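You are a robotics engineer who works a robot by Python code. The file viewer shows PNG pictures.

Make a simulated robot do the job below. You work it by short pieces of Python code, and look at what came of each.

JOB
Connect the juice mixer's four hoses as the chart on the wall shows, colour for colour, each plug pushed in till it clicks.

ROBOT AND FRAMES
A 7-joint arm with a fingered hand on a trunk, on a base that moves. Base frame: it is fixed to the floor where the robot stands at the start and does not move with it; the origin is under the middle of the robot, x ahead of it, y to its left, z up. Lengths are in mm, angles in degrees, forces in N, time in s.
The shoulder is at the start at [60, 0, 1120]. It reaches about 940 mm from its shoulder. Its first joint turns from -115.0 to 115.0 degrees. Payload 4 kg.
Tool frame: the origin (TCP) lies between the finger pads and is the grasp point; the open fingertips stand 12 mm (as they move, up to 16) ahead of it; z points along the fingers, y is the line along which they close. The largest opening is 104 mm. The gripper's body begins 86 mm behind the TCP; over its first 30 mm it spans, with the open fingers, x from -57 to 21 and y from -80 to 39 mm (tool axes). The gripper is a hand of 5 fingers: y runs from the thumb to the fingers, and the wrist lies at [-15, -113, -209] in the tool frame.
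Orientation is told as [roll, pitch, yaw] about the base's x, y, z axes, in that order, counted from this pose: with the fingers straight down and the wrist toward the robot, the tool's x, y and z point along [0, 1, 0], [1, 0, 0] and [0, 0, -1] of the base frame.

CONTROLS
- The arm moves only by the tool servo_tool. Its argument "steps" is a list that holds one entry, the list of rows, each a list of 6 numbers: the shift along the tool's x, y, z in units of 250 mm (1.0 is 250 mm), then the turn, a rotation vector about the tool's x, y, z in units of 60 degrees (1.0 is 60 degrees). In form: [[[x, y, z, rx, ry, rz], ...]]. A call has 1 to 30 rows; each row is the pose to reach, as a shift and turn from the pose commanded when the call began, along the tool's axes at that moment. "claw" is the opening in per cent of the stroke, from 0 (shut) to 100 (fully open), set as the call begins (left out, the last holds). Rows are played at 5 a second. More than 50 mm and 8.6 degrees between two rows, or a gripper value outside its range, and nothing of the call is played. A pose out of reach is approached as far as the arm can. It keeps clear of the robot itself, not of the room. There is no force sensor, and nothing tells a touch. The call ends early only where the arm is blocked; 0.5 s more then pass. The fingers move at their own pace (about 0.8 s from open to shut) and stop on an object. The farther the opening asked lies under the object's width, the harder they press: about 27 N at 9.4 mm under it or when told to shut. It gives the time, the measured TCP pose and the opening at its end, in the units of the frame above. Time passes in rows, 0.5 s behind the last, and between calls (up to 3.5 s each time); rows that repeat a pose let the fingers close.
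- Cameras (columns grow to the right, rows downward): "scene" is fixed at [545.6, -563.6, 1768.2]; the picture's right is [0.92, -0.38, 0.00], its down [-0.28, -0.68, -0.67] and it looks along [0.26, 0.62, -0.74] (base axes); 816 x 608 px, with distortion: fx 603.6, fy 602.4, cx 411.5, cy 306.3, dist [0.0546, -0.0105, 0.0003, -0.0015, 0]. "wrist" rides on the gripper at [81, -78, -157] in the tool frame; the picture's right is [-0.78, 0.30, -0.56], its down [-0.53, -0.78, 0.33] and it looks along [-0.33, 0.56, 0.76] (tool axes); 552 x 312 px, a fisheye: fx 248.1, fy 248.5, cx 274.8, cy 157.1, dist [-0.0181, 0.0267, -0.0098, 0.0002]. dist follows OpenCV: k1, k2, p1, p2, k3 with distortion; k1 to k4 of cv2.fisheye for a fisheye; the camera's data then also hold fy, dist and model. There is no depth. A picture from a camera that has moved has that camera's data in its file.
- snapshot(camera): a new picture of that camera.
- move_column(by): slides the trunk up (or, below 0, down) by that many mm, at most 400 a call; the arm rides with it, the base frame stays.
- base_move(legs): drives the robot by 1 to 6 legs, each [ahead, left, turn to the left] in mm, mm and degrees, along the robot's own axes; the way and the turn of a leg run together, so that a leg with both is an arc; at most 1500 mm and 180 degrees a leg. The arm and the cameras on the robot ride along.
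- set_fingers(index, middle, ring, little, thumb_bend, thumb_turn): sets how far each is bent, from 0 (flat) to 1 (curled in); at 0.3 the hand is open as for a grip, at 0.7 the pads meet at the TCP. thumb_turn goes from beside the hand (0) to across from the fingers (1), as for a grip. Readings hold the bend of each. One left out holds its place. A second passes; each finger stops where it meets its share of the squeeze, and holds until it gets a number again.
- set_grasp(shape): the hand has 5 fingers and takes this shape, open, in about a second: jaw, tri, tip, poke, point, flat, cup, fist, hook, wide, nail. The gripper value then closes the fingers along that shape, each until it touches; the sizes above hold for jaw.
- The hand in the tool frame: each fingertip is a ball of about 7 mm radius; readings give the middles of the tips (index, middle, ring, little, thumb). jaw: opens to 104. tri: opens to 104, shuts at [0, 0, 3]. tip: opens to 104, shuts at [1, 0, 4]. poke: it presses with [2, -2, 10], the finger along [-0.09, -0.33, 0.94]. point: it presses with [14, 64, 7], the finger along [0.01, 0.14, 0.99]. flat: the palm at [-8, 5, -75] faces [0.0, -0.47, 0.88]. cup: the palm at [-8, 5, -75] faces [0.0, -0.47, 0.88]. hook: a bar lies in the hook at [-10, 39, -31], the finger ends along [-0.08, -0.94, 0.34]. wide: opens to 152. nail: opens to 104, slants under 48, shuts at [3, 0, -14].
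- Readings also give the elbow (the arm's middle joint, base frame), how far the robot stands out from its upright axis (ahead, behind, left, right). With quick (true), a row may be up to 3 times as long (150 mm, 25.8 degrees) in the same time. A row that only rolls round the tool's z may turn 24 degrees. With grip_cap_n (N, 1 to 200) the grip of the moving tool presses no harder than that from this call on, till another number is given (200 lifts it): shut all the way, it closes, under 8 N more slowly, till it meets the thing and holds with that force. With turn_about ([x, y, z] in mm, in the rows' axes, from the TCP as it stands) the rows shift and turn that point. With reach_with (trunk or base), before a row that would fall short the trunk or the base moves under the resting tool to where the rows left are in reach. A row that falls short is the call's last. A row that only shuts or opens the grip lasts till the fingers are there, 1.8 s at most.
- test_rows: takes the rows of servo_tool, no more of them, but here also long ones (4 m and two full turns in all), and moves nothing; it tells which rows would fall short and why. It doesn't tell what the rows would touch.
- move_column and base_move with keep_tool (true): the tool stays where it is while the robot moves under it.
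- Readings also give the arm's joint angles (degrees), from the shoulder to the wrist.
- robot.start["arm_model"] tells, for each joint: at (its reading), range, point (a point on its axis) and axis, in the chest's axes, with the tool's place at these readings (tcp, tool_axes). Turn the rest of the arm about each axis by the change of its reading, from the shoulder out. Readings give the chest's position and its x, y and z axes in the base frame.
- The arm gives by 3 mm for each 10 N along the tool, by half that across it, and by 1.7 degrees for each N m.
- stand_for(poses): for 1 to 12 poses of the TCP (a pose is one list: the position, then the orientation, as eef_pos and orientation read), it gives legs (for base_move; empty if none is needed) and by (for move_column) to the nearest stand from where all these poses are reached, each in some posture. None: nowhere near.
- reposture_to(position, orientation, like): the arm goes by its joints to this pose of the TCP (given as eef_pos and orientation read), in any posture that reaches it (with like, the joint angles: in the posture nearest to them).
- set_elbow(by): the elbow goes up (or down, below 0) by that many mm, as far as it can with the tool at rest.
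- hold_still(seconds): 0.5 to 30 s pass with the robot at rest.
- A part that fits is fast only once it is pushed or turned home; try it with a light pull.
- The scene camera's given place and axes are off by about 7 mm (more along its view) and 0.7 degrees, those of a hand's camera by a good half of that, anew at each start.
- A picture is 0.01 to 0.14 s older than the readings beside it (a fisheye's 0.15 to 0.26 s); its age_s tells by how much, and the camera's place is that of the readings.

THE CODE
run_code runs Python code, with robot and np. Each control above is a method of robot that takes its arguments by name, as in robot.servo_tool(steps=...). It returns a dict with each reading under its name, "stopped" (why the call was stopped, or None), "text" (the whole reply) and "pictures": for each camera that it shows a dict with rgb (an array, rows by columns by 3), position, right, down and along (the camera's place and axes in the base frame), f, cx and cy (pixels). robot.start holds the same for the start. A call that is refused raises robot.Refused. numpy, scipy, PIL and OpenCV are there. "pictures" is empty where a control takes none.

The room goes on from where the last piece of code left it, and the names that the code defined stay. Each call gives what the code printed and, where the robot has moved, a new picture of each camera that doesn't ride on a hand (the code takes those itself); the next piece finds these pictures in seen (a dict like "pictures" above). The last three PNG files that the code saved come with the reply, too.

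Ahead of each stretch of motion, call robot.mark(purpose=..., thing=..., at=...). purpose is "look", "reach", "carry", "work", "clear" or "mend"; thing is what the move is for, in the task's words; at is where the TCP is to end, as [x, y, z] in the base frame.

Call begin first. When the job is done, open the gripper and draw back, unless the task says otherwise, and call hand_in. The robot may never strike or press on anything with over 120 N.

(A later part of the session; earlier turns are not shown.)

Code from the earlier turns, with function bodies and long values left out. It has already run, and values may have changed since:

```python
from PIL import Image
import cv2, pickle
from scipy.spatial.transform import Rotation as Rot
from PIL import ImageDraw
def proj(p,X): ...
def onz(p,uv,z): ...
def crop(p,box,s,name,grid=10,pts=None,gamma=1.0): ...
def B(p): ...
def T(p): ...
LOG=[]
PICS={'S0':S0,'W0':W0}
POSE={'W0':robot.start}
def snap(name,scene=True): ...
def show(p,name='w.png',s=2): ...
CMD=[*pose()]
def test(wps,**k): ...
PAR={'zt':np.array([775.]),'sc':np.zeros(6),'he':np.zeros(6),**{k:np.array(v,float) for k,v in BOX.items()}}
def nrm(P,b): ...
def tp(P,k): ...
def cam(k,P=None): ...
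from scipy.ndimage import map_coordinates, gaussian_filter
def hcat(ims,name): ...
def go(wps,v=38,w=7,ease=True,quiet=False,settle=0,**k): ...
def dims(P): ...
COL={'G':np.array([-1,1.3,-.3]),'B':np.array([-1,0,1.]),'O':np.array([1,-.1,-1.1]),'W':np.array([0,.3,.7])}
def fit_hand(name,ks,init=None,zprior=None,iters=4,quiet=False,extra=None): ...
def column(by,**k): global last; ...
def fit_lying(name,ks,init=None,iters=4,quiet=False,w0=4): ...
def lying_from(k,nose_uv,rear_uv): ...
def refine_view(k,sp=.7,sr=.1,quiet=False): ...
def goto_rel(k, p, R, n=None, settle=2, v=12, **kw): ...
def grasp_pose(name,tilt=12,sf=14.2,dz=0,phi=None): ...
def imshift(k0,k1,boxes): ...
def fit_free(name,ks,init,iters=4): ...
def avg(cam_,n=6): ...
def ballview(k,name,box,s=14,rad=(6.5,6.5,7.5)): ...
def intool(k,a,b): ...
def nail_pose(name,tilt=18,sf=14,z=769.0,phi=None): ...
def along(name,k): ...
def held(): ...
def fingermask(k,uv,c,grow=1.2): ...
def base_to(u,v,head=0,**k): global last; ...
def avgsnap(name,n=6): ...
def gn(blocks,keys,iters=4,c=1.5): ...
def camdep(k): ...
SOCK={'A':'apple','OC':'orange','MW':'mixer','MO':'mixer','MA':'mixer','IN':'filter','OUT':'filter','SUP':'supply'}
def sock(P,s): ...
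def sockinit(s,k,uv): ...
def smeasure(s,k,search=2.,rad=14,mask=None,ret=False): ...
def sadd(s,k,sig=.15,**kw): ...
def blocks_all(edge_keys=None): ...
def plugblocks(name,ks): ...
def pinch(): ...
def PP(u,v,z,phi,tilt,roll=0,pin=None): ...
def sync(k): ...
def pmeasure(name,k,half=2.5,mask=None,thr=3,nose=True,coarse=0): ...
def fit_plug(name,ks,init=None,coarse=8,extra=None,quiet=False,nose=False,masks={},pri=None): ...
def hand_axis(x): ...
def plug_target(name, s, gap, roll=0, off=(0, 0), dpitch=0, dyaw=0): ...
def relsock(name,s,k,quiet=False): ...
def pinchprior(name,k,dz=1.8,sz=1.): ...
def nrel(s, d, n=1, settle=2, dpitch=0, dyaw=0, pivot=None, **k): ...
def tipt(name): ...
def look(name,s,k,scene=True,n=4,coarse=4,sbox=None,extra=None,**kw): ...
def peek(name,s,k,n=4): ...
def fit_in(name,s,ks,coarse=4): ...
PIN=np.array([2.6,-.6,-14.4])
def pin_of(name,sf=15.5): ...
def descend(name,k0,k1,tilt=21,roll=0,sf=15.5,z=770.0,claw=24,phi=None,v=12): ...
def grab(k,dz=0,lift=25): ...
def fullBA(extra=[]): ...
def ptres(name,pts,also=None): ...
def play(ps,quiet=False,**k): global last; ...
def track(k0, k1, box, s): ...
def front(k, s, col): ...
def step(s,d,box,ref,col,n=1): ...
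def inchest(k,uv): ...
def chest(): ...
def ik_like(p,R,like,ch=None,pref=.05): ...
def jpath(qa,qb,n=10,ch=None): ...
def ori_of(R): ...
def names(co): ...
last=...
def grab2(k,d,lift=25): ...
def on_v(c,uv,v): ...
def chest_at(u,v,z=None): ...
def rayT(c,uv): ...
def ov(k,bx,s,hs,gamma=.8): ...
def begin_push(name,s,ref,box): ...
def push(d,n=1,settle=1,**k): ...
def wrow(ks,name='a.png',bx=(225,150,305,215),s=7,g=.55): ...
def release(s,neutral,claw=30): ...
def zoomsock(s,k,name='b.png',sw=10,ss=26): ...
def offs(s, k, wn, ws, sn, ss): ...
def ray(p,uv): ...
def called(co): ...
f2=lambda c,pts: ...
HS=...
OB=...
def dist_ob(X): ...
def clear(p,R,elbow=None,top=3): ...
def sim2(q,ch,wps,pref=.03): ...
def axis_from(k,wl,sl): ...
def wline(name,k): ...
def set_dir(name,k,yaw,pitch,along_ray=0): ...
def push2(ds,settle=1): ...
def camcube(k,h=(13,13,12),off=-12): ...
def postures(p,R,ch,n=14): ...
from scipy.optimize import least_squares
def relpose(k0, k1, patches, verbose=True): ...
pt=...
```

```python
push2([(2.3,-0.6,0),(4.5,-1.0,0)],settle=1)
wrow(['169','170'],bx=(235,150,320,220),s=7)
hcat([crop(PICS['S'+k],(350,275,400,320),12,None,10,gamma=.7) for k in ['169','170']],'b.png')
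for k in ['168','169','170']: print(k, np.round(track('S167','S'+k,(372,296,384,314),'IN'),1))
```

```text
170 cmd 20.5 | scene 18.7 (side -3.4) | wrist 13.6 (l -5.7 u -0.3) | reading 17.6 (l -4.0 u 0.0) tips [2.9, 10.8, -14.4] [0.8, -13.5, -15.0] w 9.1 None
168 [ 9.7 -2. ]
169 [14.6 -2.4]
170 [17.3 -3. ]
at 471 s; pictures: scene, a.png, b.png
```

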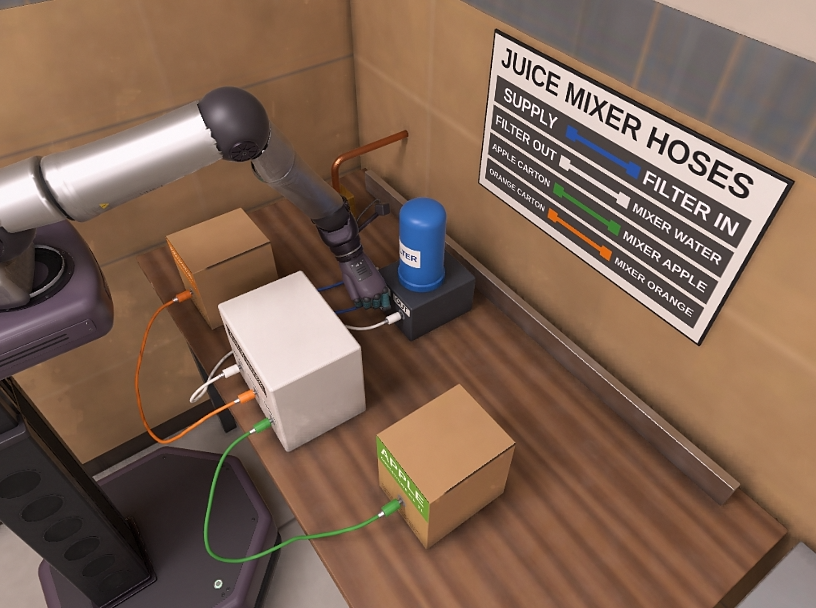

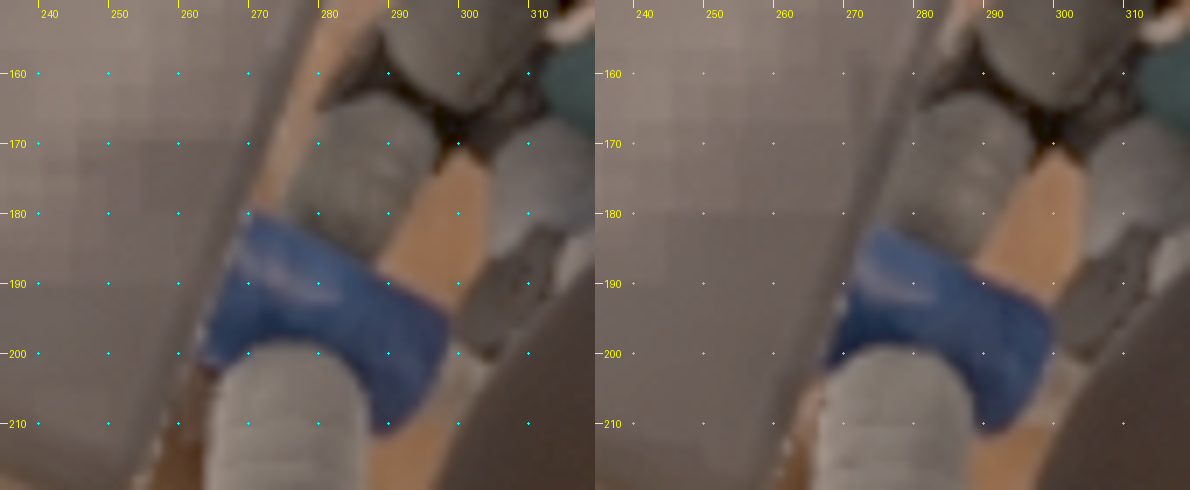

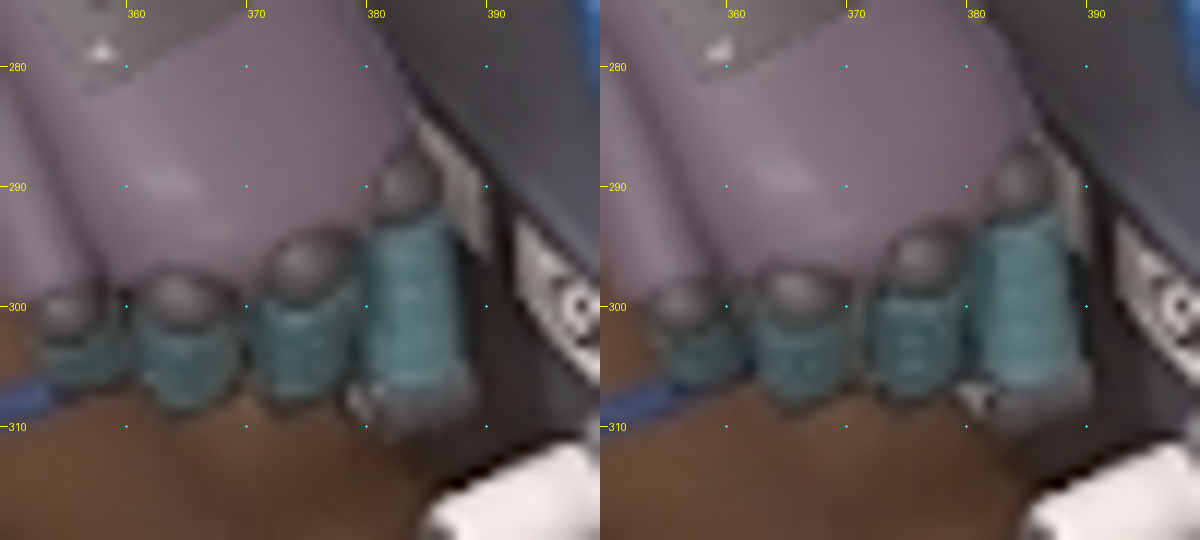

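```python
push2([(2.5,-0.2,0)],settle=1)
wrow(['170','171'],bx=(235,150,320,220),s=7)
hcat([crop(PICS['S'+k],(350,275,400,320),12,None,10,gamma=.7) for k in ['170','171']],'b.png')
for k in ['170','171']: print(k, np.round(track('S167','S'+k,(372,296,384,314),'IN'),1))
def wtrack(k0,k1,box,m=8,up=8):
    x0,y0,x1,y1=box; f=lambda k:PICS[k]['rgb'].astype(np.float32)
    A=cv2.resize(f(k0)[y0:y1,x0:x1],None,fx=up,fy=up,interpolation=cv2.INTER_CUBIC); Bm=cv2.resize(f(k1)[y0-m:y1+m,x0-m:x1+m],None,fx=up,fy=up,interpolation=cv2.INTER_CUBIC)
    r=cv2.matchTemplate(Bm,A,cv2.TM_CCOEFF_NORMED); j,i=np.unravel_index(r.argmax(),r.shape); return np.array([i,j])/up-m
for k in ['168','169','170','171']: print(k,'plug rear px',wtrack('W167','W'+k,(286,188,302,214)))
```

```text
171 cmd 23.0 | scene 22.6 (side -3.3) | wrist 17.2 (l -5.6 u -0.8) | reading 21.0 (l -3.4 u -1.4) tips [2.9, 10.8, -14.4] [0.8, -13.5, -15.0] w 9.2 None
170 [17.3 -3. ]
171 [21.5 -2.8]
168 plug rear px [1. 0.]
169 plug rear px [1.75 0.12]
170 plug rear px [2.88 0.25]
171 plug rear px [2.75 0.38]
at 472 s; pictures: scene, a.png, b.png
```

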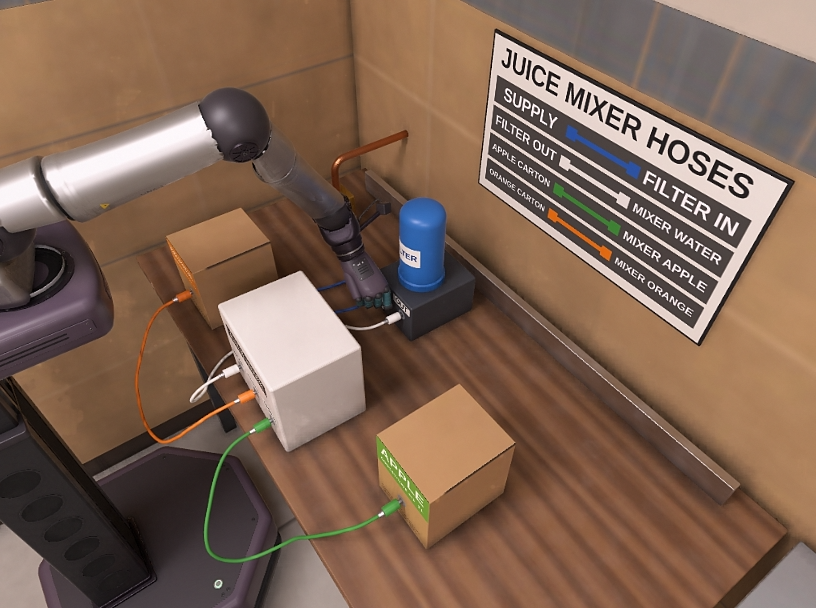

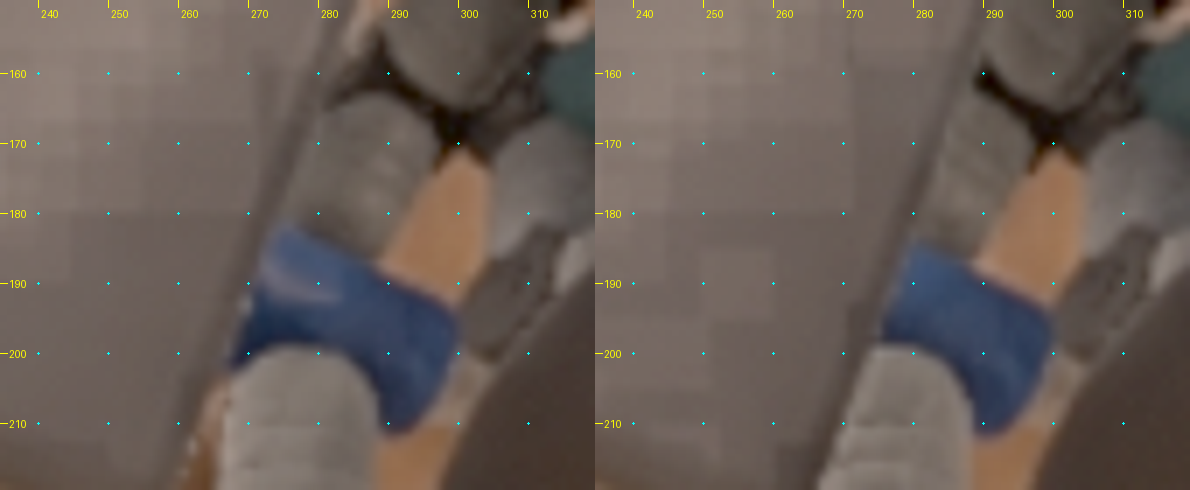

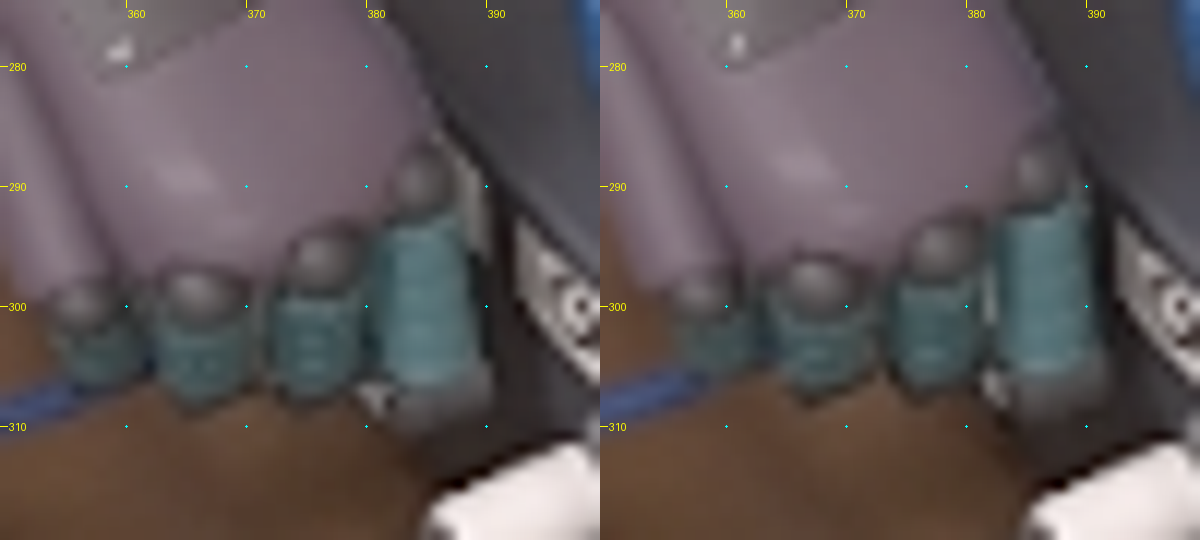

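```python
print(PAR['pl'], dims(PAR))
show(PICS['W171'],'w.png',2)
# history of slow straight moves: command minus reading along the socket axis
n_=nrm(PAR,SOCK['IN'])
for i,(p,R,r) in enumerate(LOG):
    pt_=T(p); near=[s for s in SOCK if np.linalg.norm(p-sock(PAR,s))<48]
    if near:
        s=near[0]; nn=nrm(PAR,SOCK[s]); e=np.array(r['eef_pos'])-p
        print(i,s,'t',r.get('time',r.get('time_s')),'cmd %.1f read %.1f give %.1f'%((p-sock(PAR,s))@nn,(np.array(r['eef_pos'])-sock(PAR,s))@nn,-e@nn),'thumb x',r['fingertips'][4][0],'idx',r['fingertips'][0][0],'w',r['gripper_width'])
```

```text
[26.6  8.2 14.   4. ] {'Lb': np.float64(26.6), 'rb': np.float64(8.2), 'Ln': np.float64(14.0), 'rn': np.float64(4.0)}
32 A t 125.6 cmd -41.1 read -41.0 give -0.1 thumb x 3.7 idx 4.0 w 9.1
33 A t 126.5 cmd -32.0 read -32.4 give 0.5 thumb x 3.7 idx 4.0 w 9.1
34 A t 127.2 cmd -31.0 read -30.2 give -0.8 thumb x 3.7 idx 4.0 w 9.1
35 A t 128.1 cmd -26.0 read -27.2 give 1.2 thumb x 3.3 idx 4.0 w 9.2
36 A t 129.0 cmd -20.0 read -22.5 give 2.5 thumb x 3.1 idx 4.0 w 8.9
37 A t 129.9 cmd -15.0 read -19.3 give 4.4 thumb x 1.8 idx 3.6 w 8.9
38 A t 130.6 cmd -12.0 read -18.7 give 6.7 thumb x 1.2 idx 2.8 w 9.1
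39 A t 131.5 cmd -18.0 read -20.7 give 2.8 thumb x 3.2 idx 2.8 w 9.0
40 A t 132.4 cmd -21.5 read -21.5 give 0.0 thumb x 3.9 idx 4.2 w 8.6
41 A t 133.0 cmd -25.5 read -22.6 give -2.9 thumb x 4.5 idx 4.5 w 8.2
42 A t 133.7 cmd -22.2 read -22.6 give 0.4 thumb x 4.5 idx 4.5 w 8.3
43 A t 135.2 cmd -22.2 read -22.5 give 0.3 thumb x 1.9 idx 2.0 w 32.0
51 MA t 158.5 cmd -44.0 read -46.1 give 2.2 thumb x 3.2 idx 2.8 w 9.6
52 MA t 163.1 cmd -26.9 read -28.3 give 1.3 thumb x 3.0 idx 2.8 w 9.6
53 MA t 164.0 cmd -19.4 read -23.8 give 4.4 thumb x 1.3 idx 2.8 w 9.6
54 MA t 165.3 cmd -15.4 read -19.6 give 4.2 thumb x 1.9 idx 3.5 w 9.6
55 MA t 166.4 cmd -10.4 read -17.7 give 7.3 thumb x 2.0 idx 3.5 w 9.7
56 MA t 167.2 cmd -7.9 read -17.4 give 9.5 thumb x 1.1 idx 3.5 w 9.7
57 MA t 168.5 cmd -28.9 read -18.3 give -10.7 thumb x 2.8 idx 3.8 w 9.3
58 MA t 169.8 cmd -23.5 read -24.8 give 1.3 thumb x 5.1 idx 3.1 w 9.4
59 MA t 171.4 cmd -28.5 read -30.0 give 1.5 thumb x 3.7 idx 3.1 w 10.0
60 MA t 172.4 cmd -22.5 read -23.6 give 1.1 thumb x 2.3 idx 3.1 w 9.9
61 MA t 174.1 cmd -20.5 read -23.3 give 2.9 thumb x 2.3 idx 3.1 w 10.0
62 MA t 175.6 cmd -18.5 read -21.5 give 3.0 thumb x 1.5 idx 3.1 w 9.7
63 MA t 176.5 cmd -16.5 read -20.9 give 4.4 thumb x 3.3 idx 4.2 w 9.5
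64 MA t 177.2 cmd -14.5 read -18.6 give 4.1 thumb x 3.3 idx 4.2 w 9.5
65 MA t 177.9 cmd -12.5 read -17.5 give 5.0 thumb x 3.3 idx 4.2 w 9.5
66 MA t 178.7 cmd -10.5 read -15.7 give 5.2 thumb x 0.7 idx 4.2 w 9.5
67 MA t 179.5 cmd -8.5 read -15.8 give 7.4 thumb x 0.7 idx 4.1 w 9.5
68 MA t 180.2 cmd -6.5 read -15.7 give 9.2 thumb x 0.7 idx 4.1 w 9.5
69 MA t 181.2 cmd -4.5 read -13.2 give 8.8 thumb x 0.2 idx 2.8 w 9.5
70 MA t 181.9 cmd -2.5 read -13.6 give 11.1 thumb x -1.1 idx 2.8 w 9.5
71 MA t 183.1 cmd -13.0 read -14.9 give 1.9 thumb x 0.1 idx 2.8 w 9.6
72 MA t 183.8 cmd -15.5 read -16.0 give 0.5 thumb x 1.2 idx 2.8 w 9.6
73 MA t 184.6 cmd -13.3 read -16.1 give 2.8 thumb x 1.2 idx 2.8 w 9.6
74 MA t 186.0 cmd -13.3 read -16.2 give 2.9 thumb x 2.2 idx 2.4 w 31.8
91 MW t 249.8 cmd -44.5 read -44.8 give 0.3 thumb x 3.0 idx 2.4 w 8.7
95 OUT t 276.7 cmd -45.3 read -45.4 give 0.1 thumb x 3.3 idx 3.5 w 8.8
96 OUT t 278.2 cmd -35.2 read -36.1 give 0.9 thumb x 3.3 idx 3.5 w 8.8
97 OUT t 279.1 cmd -29.7 read -31.8 give 2.1 thumb x 3.3 idx 3.5 w 8.8
98 OUT t 280.0 cmd -22.7 read -26.0 give 3.4 thumb x 3.3 idx 3.5 w 9.0
99 OUT t 280.8 cmd -15.7 read -22.2 give 6.6 thumb x 1.7 idx 3.5 w 9.3
100 OUT t 281.3 cmd -11.7 read -19.2 give 7.5 thumb x 0.6 idx 3.5 w 9.4
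101 OUT t 282.2 cmd -21.5 read -21.0 give -0.5 thumb x 2.1 idx 3.5 w 9.5
102 OUT t 282.7 cmd -18.5 read -21.0 give 2.5 thumb x 2.1 idx 3.5 w 9.5
108 MW t 300.8 cmd -40.2 read -39.8 give -0.4 thumb x 2.9 idx 3.8 w 10.2
109 MW t 301.9 cmd -30.2 read -30.4 give 0.2 thumb x 2.9 idx 3.8 w 10.2
110 MW t 302.7 cmd -22.2 read -25.1 give 2.9 thumb x 1.7 idx 3.8 w 10.2
111 MW t 303.9 cmd -15.2 read -20.0 give 4.8 thumb x 0.6 idx 3.8 w 10.3
112 MW t 304.6 cmd -11.7 read -19.4 give 7.6 thumb x 0.6 idx 3.8 w 10.5
113 MW t 305.5 cmd -22.4 read -21.9 give -0.5 thumb x 4.2 idx 3.8 w 10.3
114 MW t 306.1 cmd -19.9 read -22.0 give 2.0 thumb x 4.2 idx 3.8 w 10.3
125 OC t 363.6 cmd -45.6 read -42.2 give -3.4 thumb x 2.1 idx 2.4 w 9.7
126 OC t 367.2 cmd -35.1 read -34.0 give -1.1 thumb x 1.9 idx 4.0 w 9.6
127 OC t 369.8 cmd -26.1 read -26.0 give -0.1 thumb x 3.1 idx 4.0 w 9.6
128 OC t 370.8 cmd -19.1 read -19.7 give 0.6 thumb x 1.9 idx 4.0 w 10.0
129 OC t 371.5 cmd -15.3 read -19.7 give 4.4 thumb x 2.0 idx 3.6 w 9.8
130 OC t 372.3 cmd -26.3 read -21.1 give -5.2 thumb x 4.5 idx 3.8 w 9.8
131 OC t 372.8 cmd -23.5 read -21.0 give -2.6 thumb x 4.5 idx 3.8 w 9.8
146 MO t 413.2 cmd -36.5 read -35.0 give -1.5 thumb x 4.0 idx 4.1 w 8.7
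147 MO t 414.4 cmd -24.5 read -24.8 give 0.3 thumb x 2.3 idx 4.1 w 8.7
148 MO t 415.3 cmd -17.5 read -19.9 give 2.4 thumb x 2.8 idx 4.1 w 8.8
149 MO t 416.2 cmd -13.9 read -18.8 give 4.9 thumb x 2.8 idx 4.1 w 8.8
150 MO t 417.2 cmd -23.7 read -20.1 give -3.6 thumb x 3.5 idx 4.1 w 8.7
151 MO t 417.9 cmd -20.9 read -20.2 give -0.7 thumb x 3.5 idx 3.6 w 8.6
161 IN t 466.7 cmd -33.1 read -35.3 give 2.2 thumb x 3.5 idx 2.9 w 9.1
162 IN t 468.8 cmd -22.1 read -25.7 give 3.6 thumb x 2.7 idx 2.9 w 9.2
163 IN t 469.8 cmd -17.1 read -22.2 give 5.2 thumb x 2.2 idx 2.9 w 9.1
164 IN t 470.8 cmd -12.6 read -17.7 give 5.2 thumb x 0.8 idx 2.9 w 9.1
165 IN t 471.5 cmd -10.1 read -14.3 give 4.3 thumb x 0.8 idx 2.9 w 9.2
at 472 s; pictures: w.png
```

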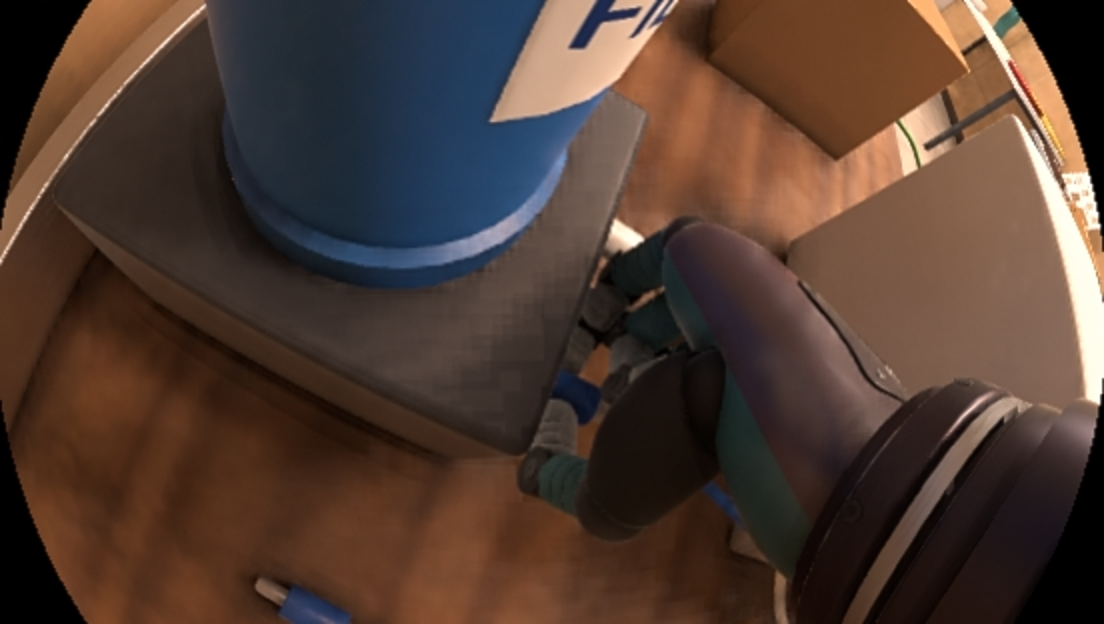

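```python
push2([(3,0,0)],settle=1)
wrow(['171','172'],bx=(245,150,330,220),s=7)
hcat([crop(PICS['S'+k],(360,275,410,325),12,None,10,gamma=.7) for k in ['171','172']],'b.png')
print(np.round(track('S171','S172',(374,294,388,312),'IN'),1), np.round(track('S171','S172',(352,262,380,300),'IN'),1), 'filter',np.round(track('S167','S172',(398,270,430,300),'IN'),1))
for k in ['171','172']: print(k,'plug rear px',wtrack('W167','W'+k,(288,188,302,214)))
```

```text
172 cmd 26.0 | scene nan (side nan) | wrist 17.8 (l -5.4 u -1.0) | reading 21.4 (l -3.3 u -1.3) tips [2.9, 10.8, -14.4] [0.8, -13.5, -15.0] w 9.2 None
[ 0.3 -0.1] [0.4 0.1] filter [ 0.3 -0.1]
171 plug rear px [2.62 0.38]
172 plug rear px [2.62 0.38]
at 473 s; pictures: scene, a.png, b.png
```

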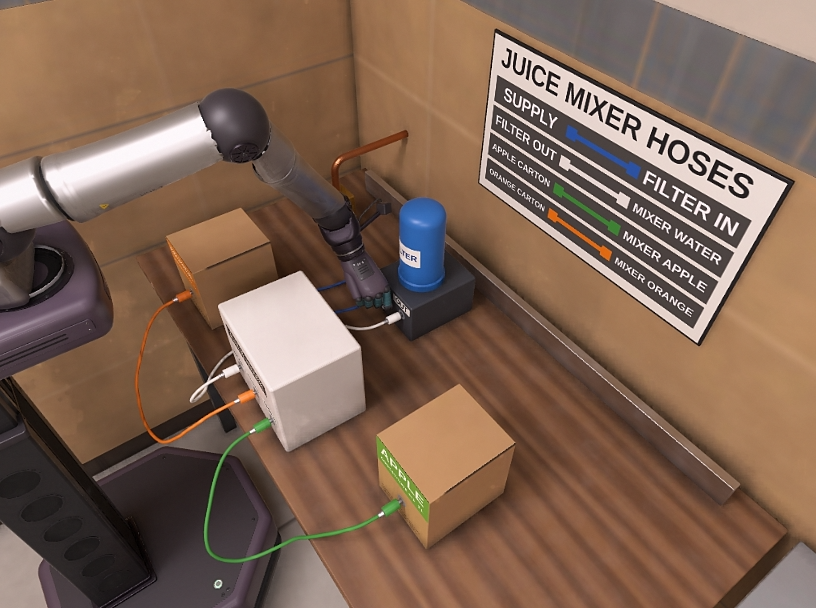

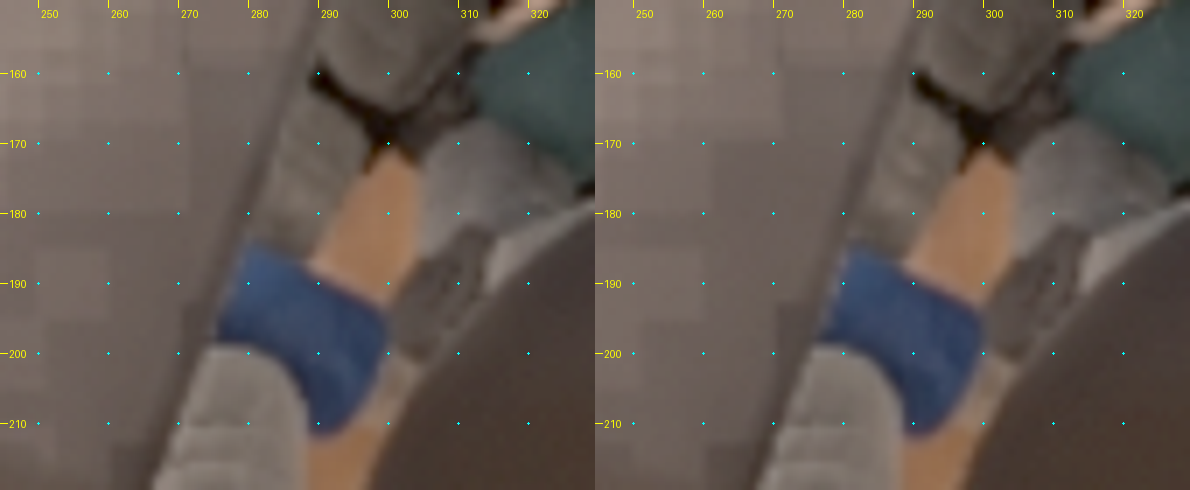

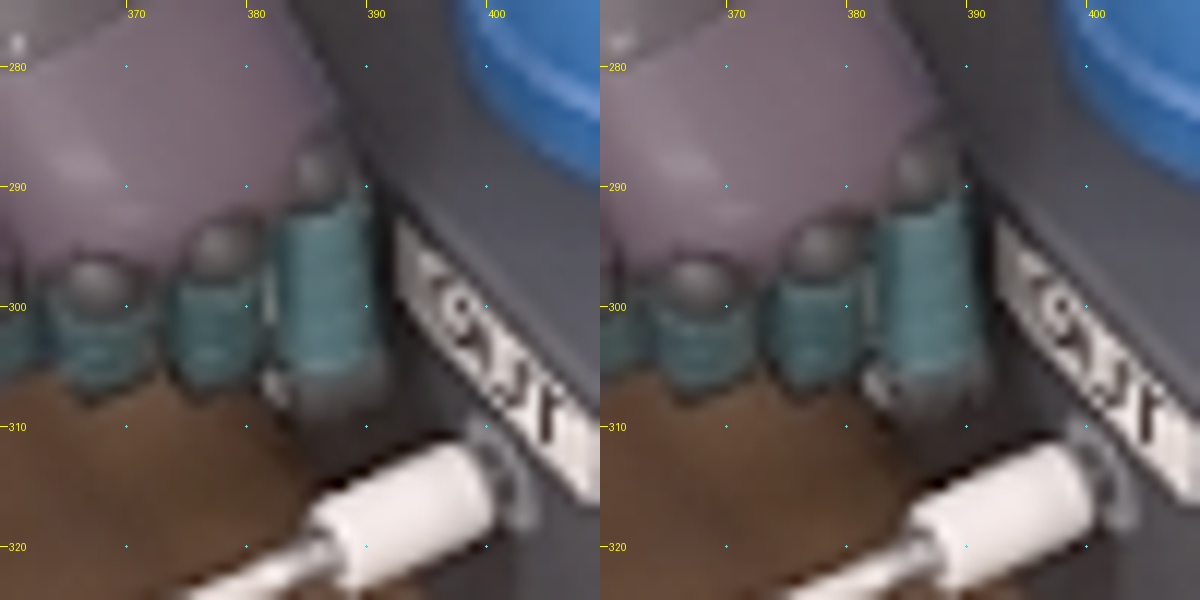

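```python
push2([(-4,-0.5,0),(-7.5,-0.8,0),(-9,-0.8,0)],settle=1)
wrow(['172','173'],bx=(245,150,330,220),s=7)
print(np.round(track('S172','S173',(374,294,388,312),'IN'),1), np.round(track('S172','S173',(352,262,380,300),'IN'),1))
for k in ['172','173']: print(k,'plug rear px',wtrack('W167','W'+k,(288,188,302,214)))
```

```text
173 cmd 17.0 | scene 20.5 (side -2.3) | wrist 16.1 (l -4.9 u 0.0) | reading 18.4 (l -3.4 u -0.3) tips [2.9, 10.8, -14.4] [4.0, -14.1, -15.2] w 9.2 None
[-2.   0.6] [-2.6  0.6]
172 plug rear px [2.62 0.38]
173 plug rear px [0.75 0.  ]
at 474 s; pictures: scene, a.png
```

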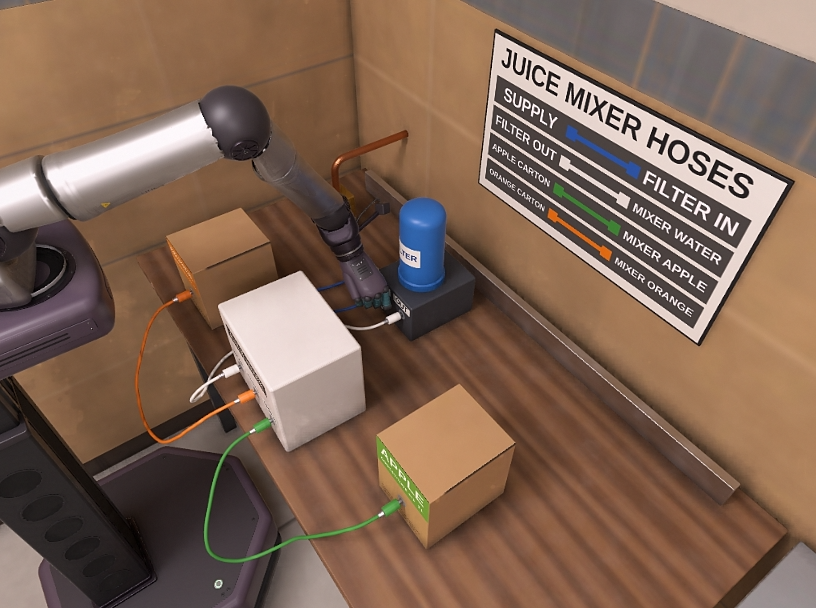

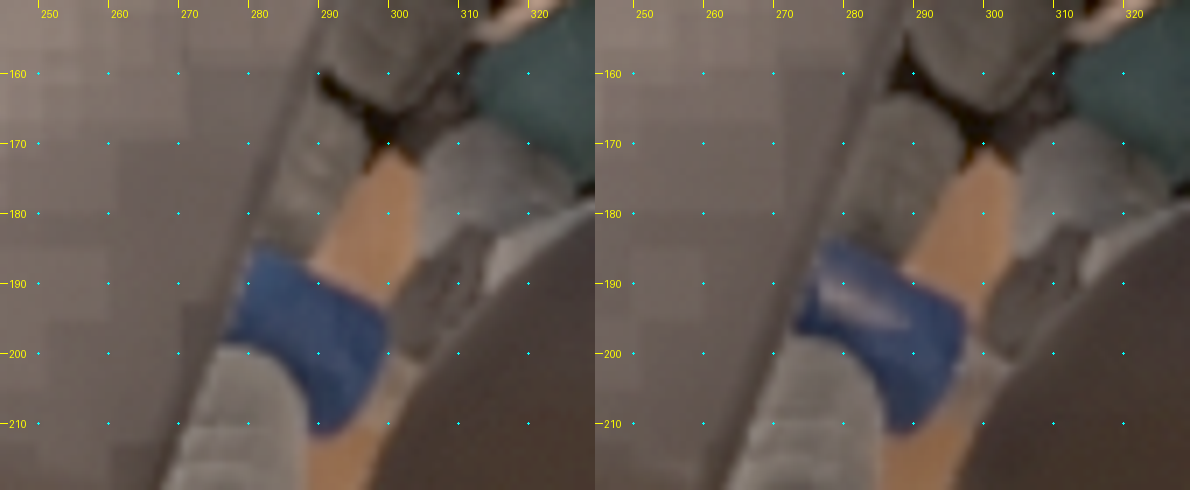

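```python
ini=lying_from('W166',(70,251),(108,279)); print(ini)
fit_plug('B2',['W166','S166'],init=ini,coarse=6)
for k in ['W167','W168']:
    fit_plug('B2',[k],coarse=6)
hcat([crop(PICS['S173'],(300,190,420,330),6,None,10,gamma=.8),crop(PICS['W167'],(90,250,200,312),6,None,10,gamma=.8)],'a.png')
c=pin_of('B2'); phi=PAR['B2'][3]; print(c,phi)
for tl in (21,18):
    p,R=PP(c[0],c[1],770,phi,tl); print(tl,clear(p,R,None,4))
print(HS); print(OB)
```

```text
[np.float64(940.9924441860329), np.float64(217.521618083796), np.float64(771.2582783380425), np.float64(-4.608476901010698), 0]
B2 [943.22 216.87 769.79  -6.26   0.55] sd [0.2  0.27 0.48 0.85 0.92] rms [0.18, 0.5] n [30, 25]
B2 [943.37 214.62 771.56  -6.83   0.03] sd [0.19 0.24 0.39 0.81 0.98] rms [0.34] n [30]
B2 [941.81 213.36 771.51  -6.87  -0.09] sd [0.2  0.25 0.39 0.92 0.98] rms [0.28] n [25]
[926.42 215.21 771.51] -6.873652246323487
21 [(24, 'index', 'filter'), (41, 'knuckle', 'filter'), (60, 'little', 'filter'), (61, 'little2', 'filter')]
18 [(24, 'index', 'filter'), (40, 'knuckle', 'filter'), (60, 'little', 'filter'), (60, 'little2', 'filter')]
{'wrist': ((-15, -113, -209), 42), 'tube1': ((-15, -88, -172), 38), 'tube2': ((-15, -58, -138), 38), 'palmL': ((-40, 10, -95), 20), 'palmI': ((5, 10, -95), 19), 'thenar': ((5, -55, -95), 20), 'heel': ((-38, -35, -110), 22), 'index': ((10, 50, -45), 14), 'knuckle': ((10, 35, -80), 14), 'little': ((-45, 25, -45), 13), 'little2': ((-45, 30, -75), 13), 'thumb': ((3, -50, -25), 13), 'thumb2': ((6, -58, -60), 17), 'camera': ((81, -78, -157), 20)}
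{'apple': ((656, -385, 763), (825, -245, 929)), 'carton': ((561, 265, 763), (730, 405, 929)), 'mixer': ((553, -102, 763), (729, 134, 959)), 'filter': ((892, -12, 763), (1062, 127, 862)), 'supply': ((938, 370, 763), (997, 438, 868)), 'pipeV': ((957, 394, 868), (977, 414, 968)), 'pipeH': ((957, 394, 948), (1175, 414, 968)), 'ledge': ((1100, -600, 763), (1175, 500, 842)), 'wallB': ((1175, -2000, 0), (1300, 2000, 3000)), 'wallL': ((-2000, 597, 0), (2000, 700, 3000))}
at 474 s; pictures: a.png
```

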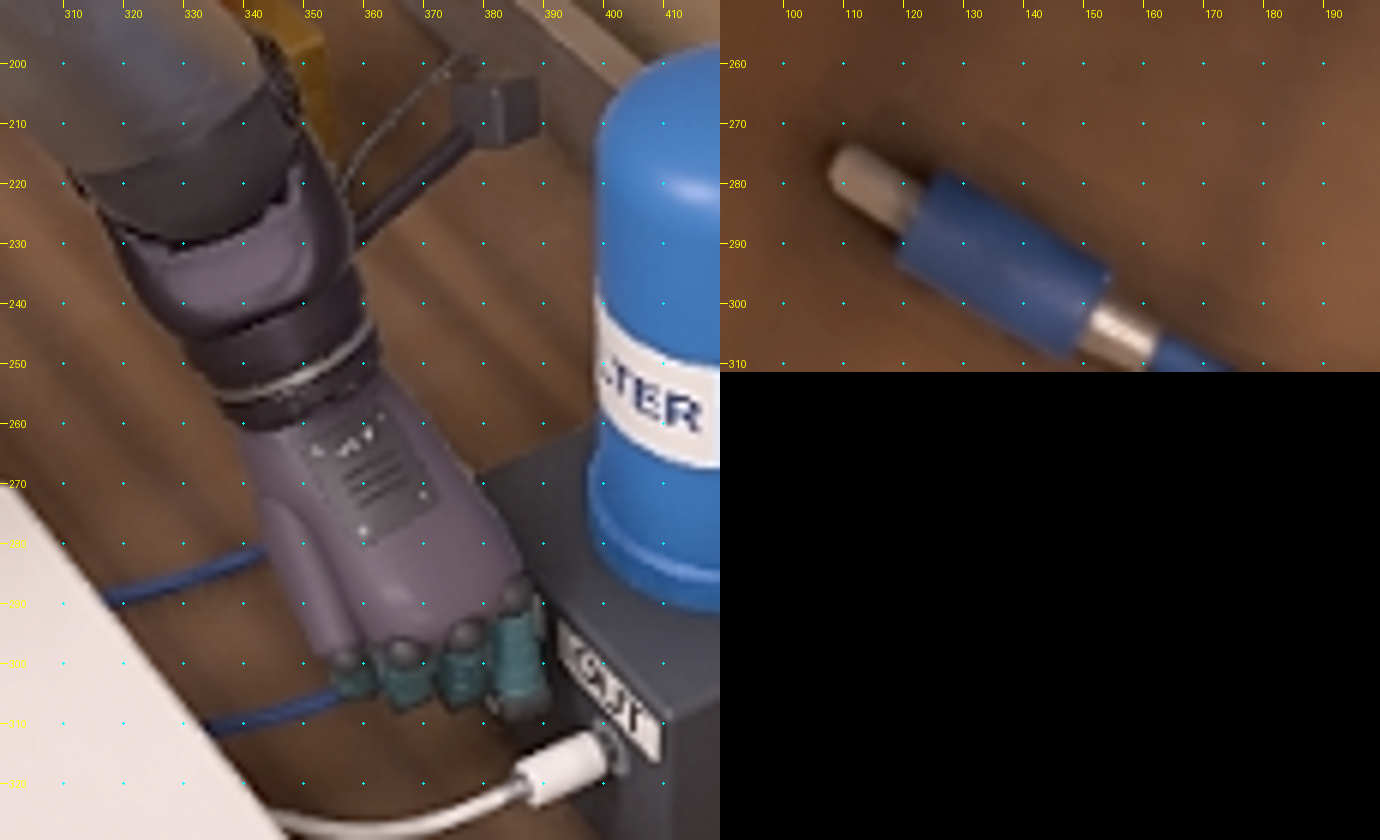

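```python
PAR['B2'][:2]=[942.5,214.5]; c=pin_of('B2'); phi=PAR['B2'][3]
p,R=CMD; up=(p-R[:,2]*36,R)
print(T(p+R@PIN),T(up[0]+R@PIN))
wps=[PP(852,122,885,-3,14,5),PP(878,195,872,phi,19,1),PP(c[0]-6,c[1],828,phi,21),PP(c[0],c[1],803,phi,21)]
q=np.array(last['joints'] if 'joints' in last else [v for k_,v in last.items() if 'joint' in k_][0])
q2=sim2(q,chest(),[up]+wps+[PP(c[0],c[1],770,phi,21)])
test([up]+wps+[PP(c[0],c[1],770,phi,21)])
PAR['hB2']=PAR['hB1'].copy(); PAR['hB2'][3:]=[0,16]
w2=[PP(c[0],c[1],800,phi,21),PP(880,260,850,-2,19),PP(860,370,845,0,16),plug_target('hB2','SUP',40),plug_target('hB2','SUP',-16)]
sim2(q2,chest(),w2)
test([up]+wps+w2)
```

```text
[876.85  92.04 822.73] [870.33  86.18 857.64]
0 q [ 16.  71.  22.  82. 102. -48. -29.] err 0.0 elbow [ 639.   82. 1349.] way (4, 'index', 'filter') end [(13, 'thumb', 'filter'), (14, 'index', 'filter')]
1 q [  8.  65.  18.  89. 100. -50. -15.] err 0.0 elbow [ 637.  131. 1379.] way (18, 'thumb', 'filter') end [(41, 'palmL', 'mixer'), (44, 'heel', 'mixer')]
2 q [ -4.  72.  18.  79. 104. -59.  -8.] err 0.0 elbow [ 654.  197. 1342.] way (36, 'index', 'filter') end [(36, 'index', 'filter'), (68, 'heel', 'carton')]
3 q [ -7.  83.  18.  63. 103. -62. -11.] err 0.0 elbow [ 667.  218. 1277.] way (20, 'index', 'filter') end [(26, 'index', 'filter'), (49, 'knuckle', 'filter')]
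4 q [ -7.  87.  19.  58. 102. -62. -12.] err 0.0 elbow [ 669.  218. 1249.] way (26, 'index', 'filter') end [(26, 'index', 'filter'), (42, 'knuckle', 'filter')]
5 q [ -7.  93.  20.  53. 100. -62. -12.] err 0.0 elbow [ 669.  219. 1217.] way (26, 'index', 'filter') end [(26, 'index', 'filter'), (42, 'knuckle', 'filter')]
10 rows: every row is in reach
fingertips at the last pose, as now bent (base frame): [[853.0, 414.0, 768.0], [826.0, 424.0, 805.0], [807.0, 423.0, 806.0], [794.0, 422.0, 807.0], [851.0, 438.0, 770.0]]
0 q [ -6.  88.  21.  57. 100. -63. -11.] err 0.0 elbow [ 670.  212. 1244.] way (26, 'index', 'filter') end [(26, 'index', 'filter'), (42, 'knuckle', 'filter')]
1 q [ -9.  77.  22.  74. 100. -64.  -7.] err 0.0 elbow [ 660.  225. 1310.] way (31, 'index', 'filter') end [(60, 'heel', 'carton'), (62, 'tube2', 'carton')]
2 q [-19.  82.  27.  63. 106. -72. -11.] err 0.0 elbow [ 650.  287. 1282.] way (43, 'heel', 'carton') end [(43, 'heel', 'carton'), (47, 'palmL', 'carton')]
3 q [-23.  89.  28.  52. 106. -75. -14.] err 0.0 elbow [ 644.  311. 1241.] way (38, 'wrist', 'wallL') end [(38, 'wrist', 'wallL'), (55, 'palmL', 'carton')]
4 q [-24.  96.  31.  32. 105. -78. -27.] err 0.0 elbow [ 639.  317. 1193.] way (8, 'index', 'supply') end [(8, 'index', 'supply'), (10, 'thumb', 'supply')]
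17 rows: every row is in reach
fingertips at the last pose, as now bent (base frame): [[808.0, 597.0, 818.0], [783.0, 604.0, 858.0], [765.0, 601.0, 860.0], [752.0, 599.0, 862.0], [804.0, 620.0, 820.0]]
at 474 s; pictures: scene
```

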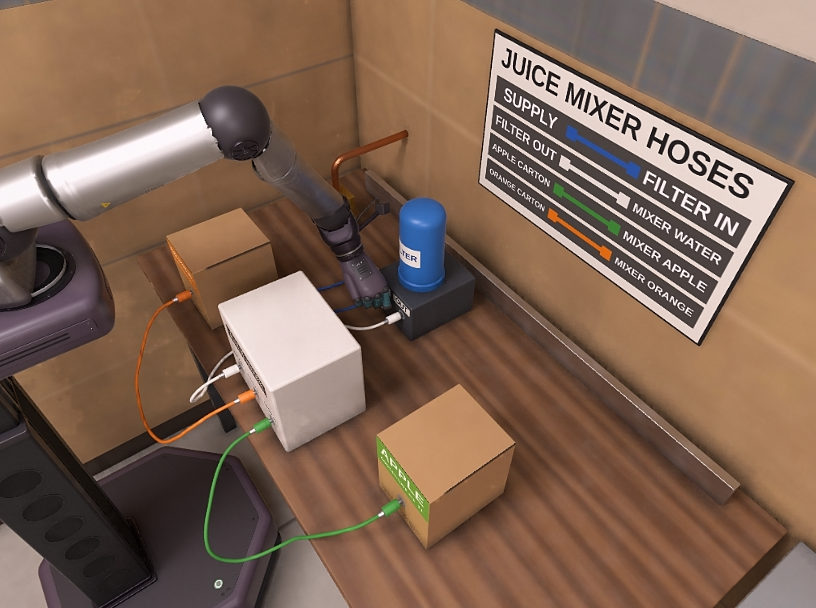

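```python
robot.mark(purpose='clear',thing='blue hose plug in FILTER IN',at=[float(t) for t in up[0]])
p,R,ps=release('IN',2.8)
play(ps,claw=26,quiet=True); snap('174')
robot.mark(purpose='reach',thing='second plug of the blue hose',at=[float(t) for t in PP(c[0],c[1],770,phi,21)[0]])
go(wps,settle=2,claw=26)
avgsnap('175',6); refine_view('W175'); fit_plug('B2',['W175'],coarse=8)
show(PICS['W175'],'w.png',2)
hcat([crop(PICS['S175'],(355,270,420,335),14,None,10,gamma=.7)],'a.png')
```

```text
t 479.3 TCP(T) [930.69 215.43 789.4 ] ori [21.1, -0.4, -83.6] w 27.4 stopped None 
 q [-5.3, 87.9, 22.9, 58.0, 97.8, -64.2, -10.7] elbow [ 668.07  203.65 1246.  ] base [262.33 169.51] 13.4 chest z 1232.7
 err(T) [ 0.94 -0.01  0.78] rot [-0.41 -0.05 -0.08] tips [1.7, 20.7, -14.8] [1.4, -22.5, -14.9]
W175 d [-0.72  1.04  2.13 -0.06  0.04  0.01] 64 0.3
B2 [942.95 216.43 771.53  -7.31   0.43] sd [0.2  0.26 0.39 0.99 0.98] rms [0.25] n [21]
at 479 s; pictures: scene, w.png, a.png
```

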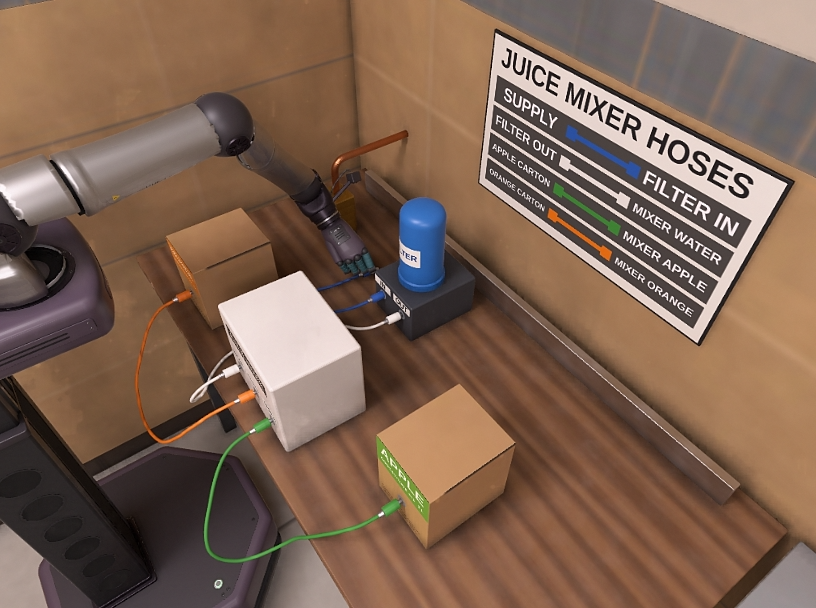

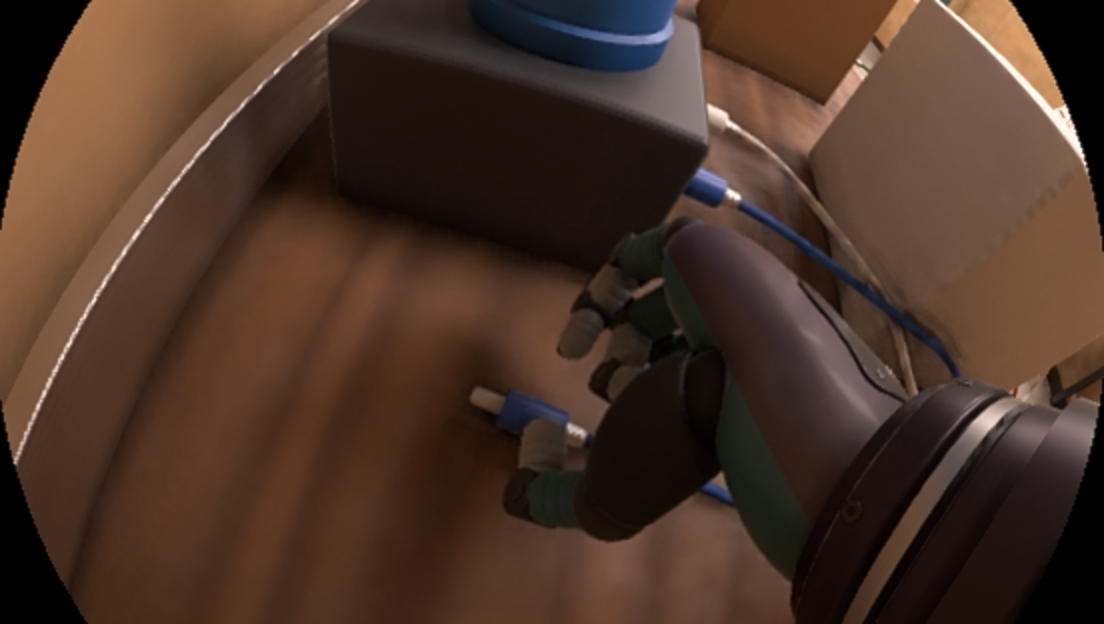

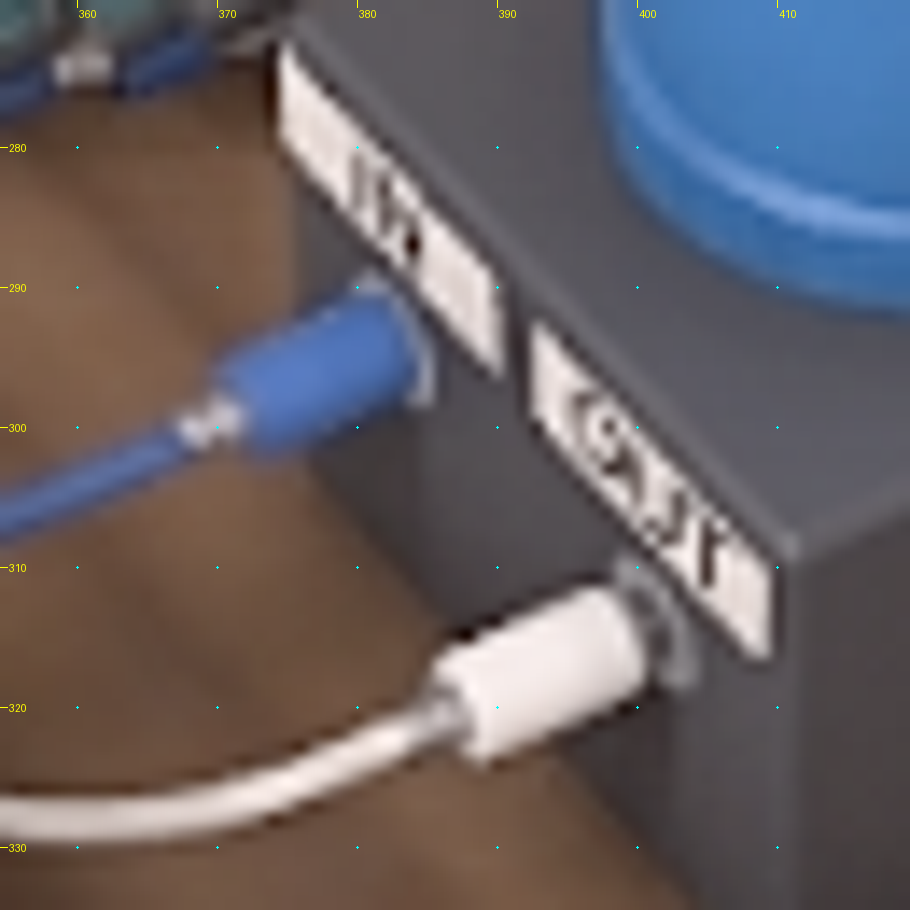

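```python
avgsnap('175',12)
print(COL.keys(), SOCK)
cols={'A':'green','MA':'green','MO':'orange','OC':'orange','MW':'white','OUT':'white','IN':'blue'}
def allsocks(k,name='a.png',ss=None,sc=14,h=14):
    ims=[]; c_=cam(k)
    for s in ss or cols:
        nn=nrm(PAR,SOCK[s]); X=sock(PAR,s); m=proj(c_,X-nn*12); bx=(int(m[0])-h,int(m[1])-h,int(m[0])+h,int(m[1])+h)
        im=crop(c_,bx,sc,None,10,proj(c_,np.array([X-nn*t for t in (0,26.6)])),gamma=.75); ImageDraw.Draw(im).text((5,im.size[1]-14),s,fill=(255,255,0)); ims.append(im)
    W=ims[0].size[0]; out=Image.new('RGB',(W*4,W*((len(ims)+3)//4)))
    for i,im in enumerate(ims): out.paste(im,((i%4)*W,(i//4)*W))
    out.save(name)
allsocks('S175')
for s,cn in cols.items():
    key=cn if cn in COL else cn[0].upper()
    try: print(s, np.round(front('S175',s,key),1))
    except Exception as e: print(s,e)
```

```text
dict_keys(['G', 'B', 'O', 'W']) {'A': 'apple', 'OC': 'orange', 'MW': 'mixer', 'MO': 'mixer', 'MA': 'mixer', 'IN': 'filter', 'OUT': 'filter', 'SUP': 'supply'}
A [5.9 6. ]
MA [5.2 4.8]
MO [3.6 3.6]
OC [3.3 3.3]
MW [5.3 5.1]
OUT [4.4 5.2]
IN [-0.7 -0.8]
at 479 s; pictures: a.png
```

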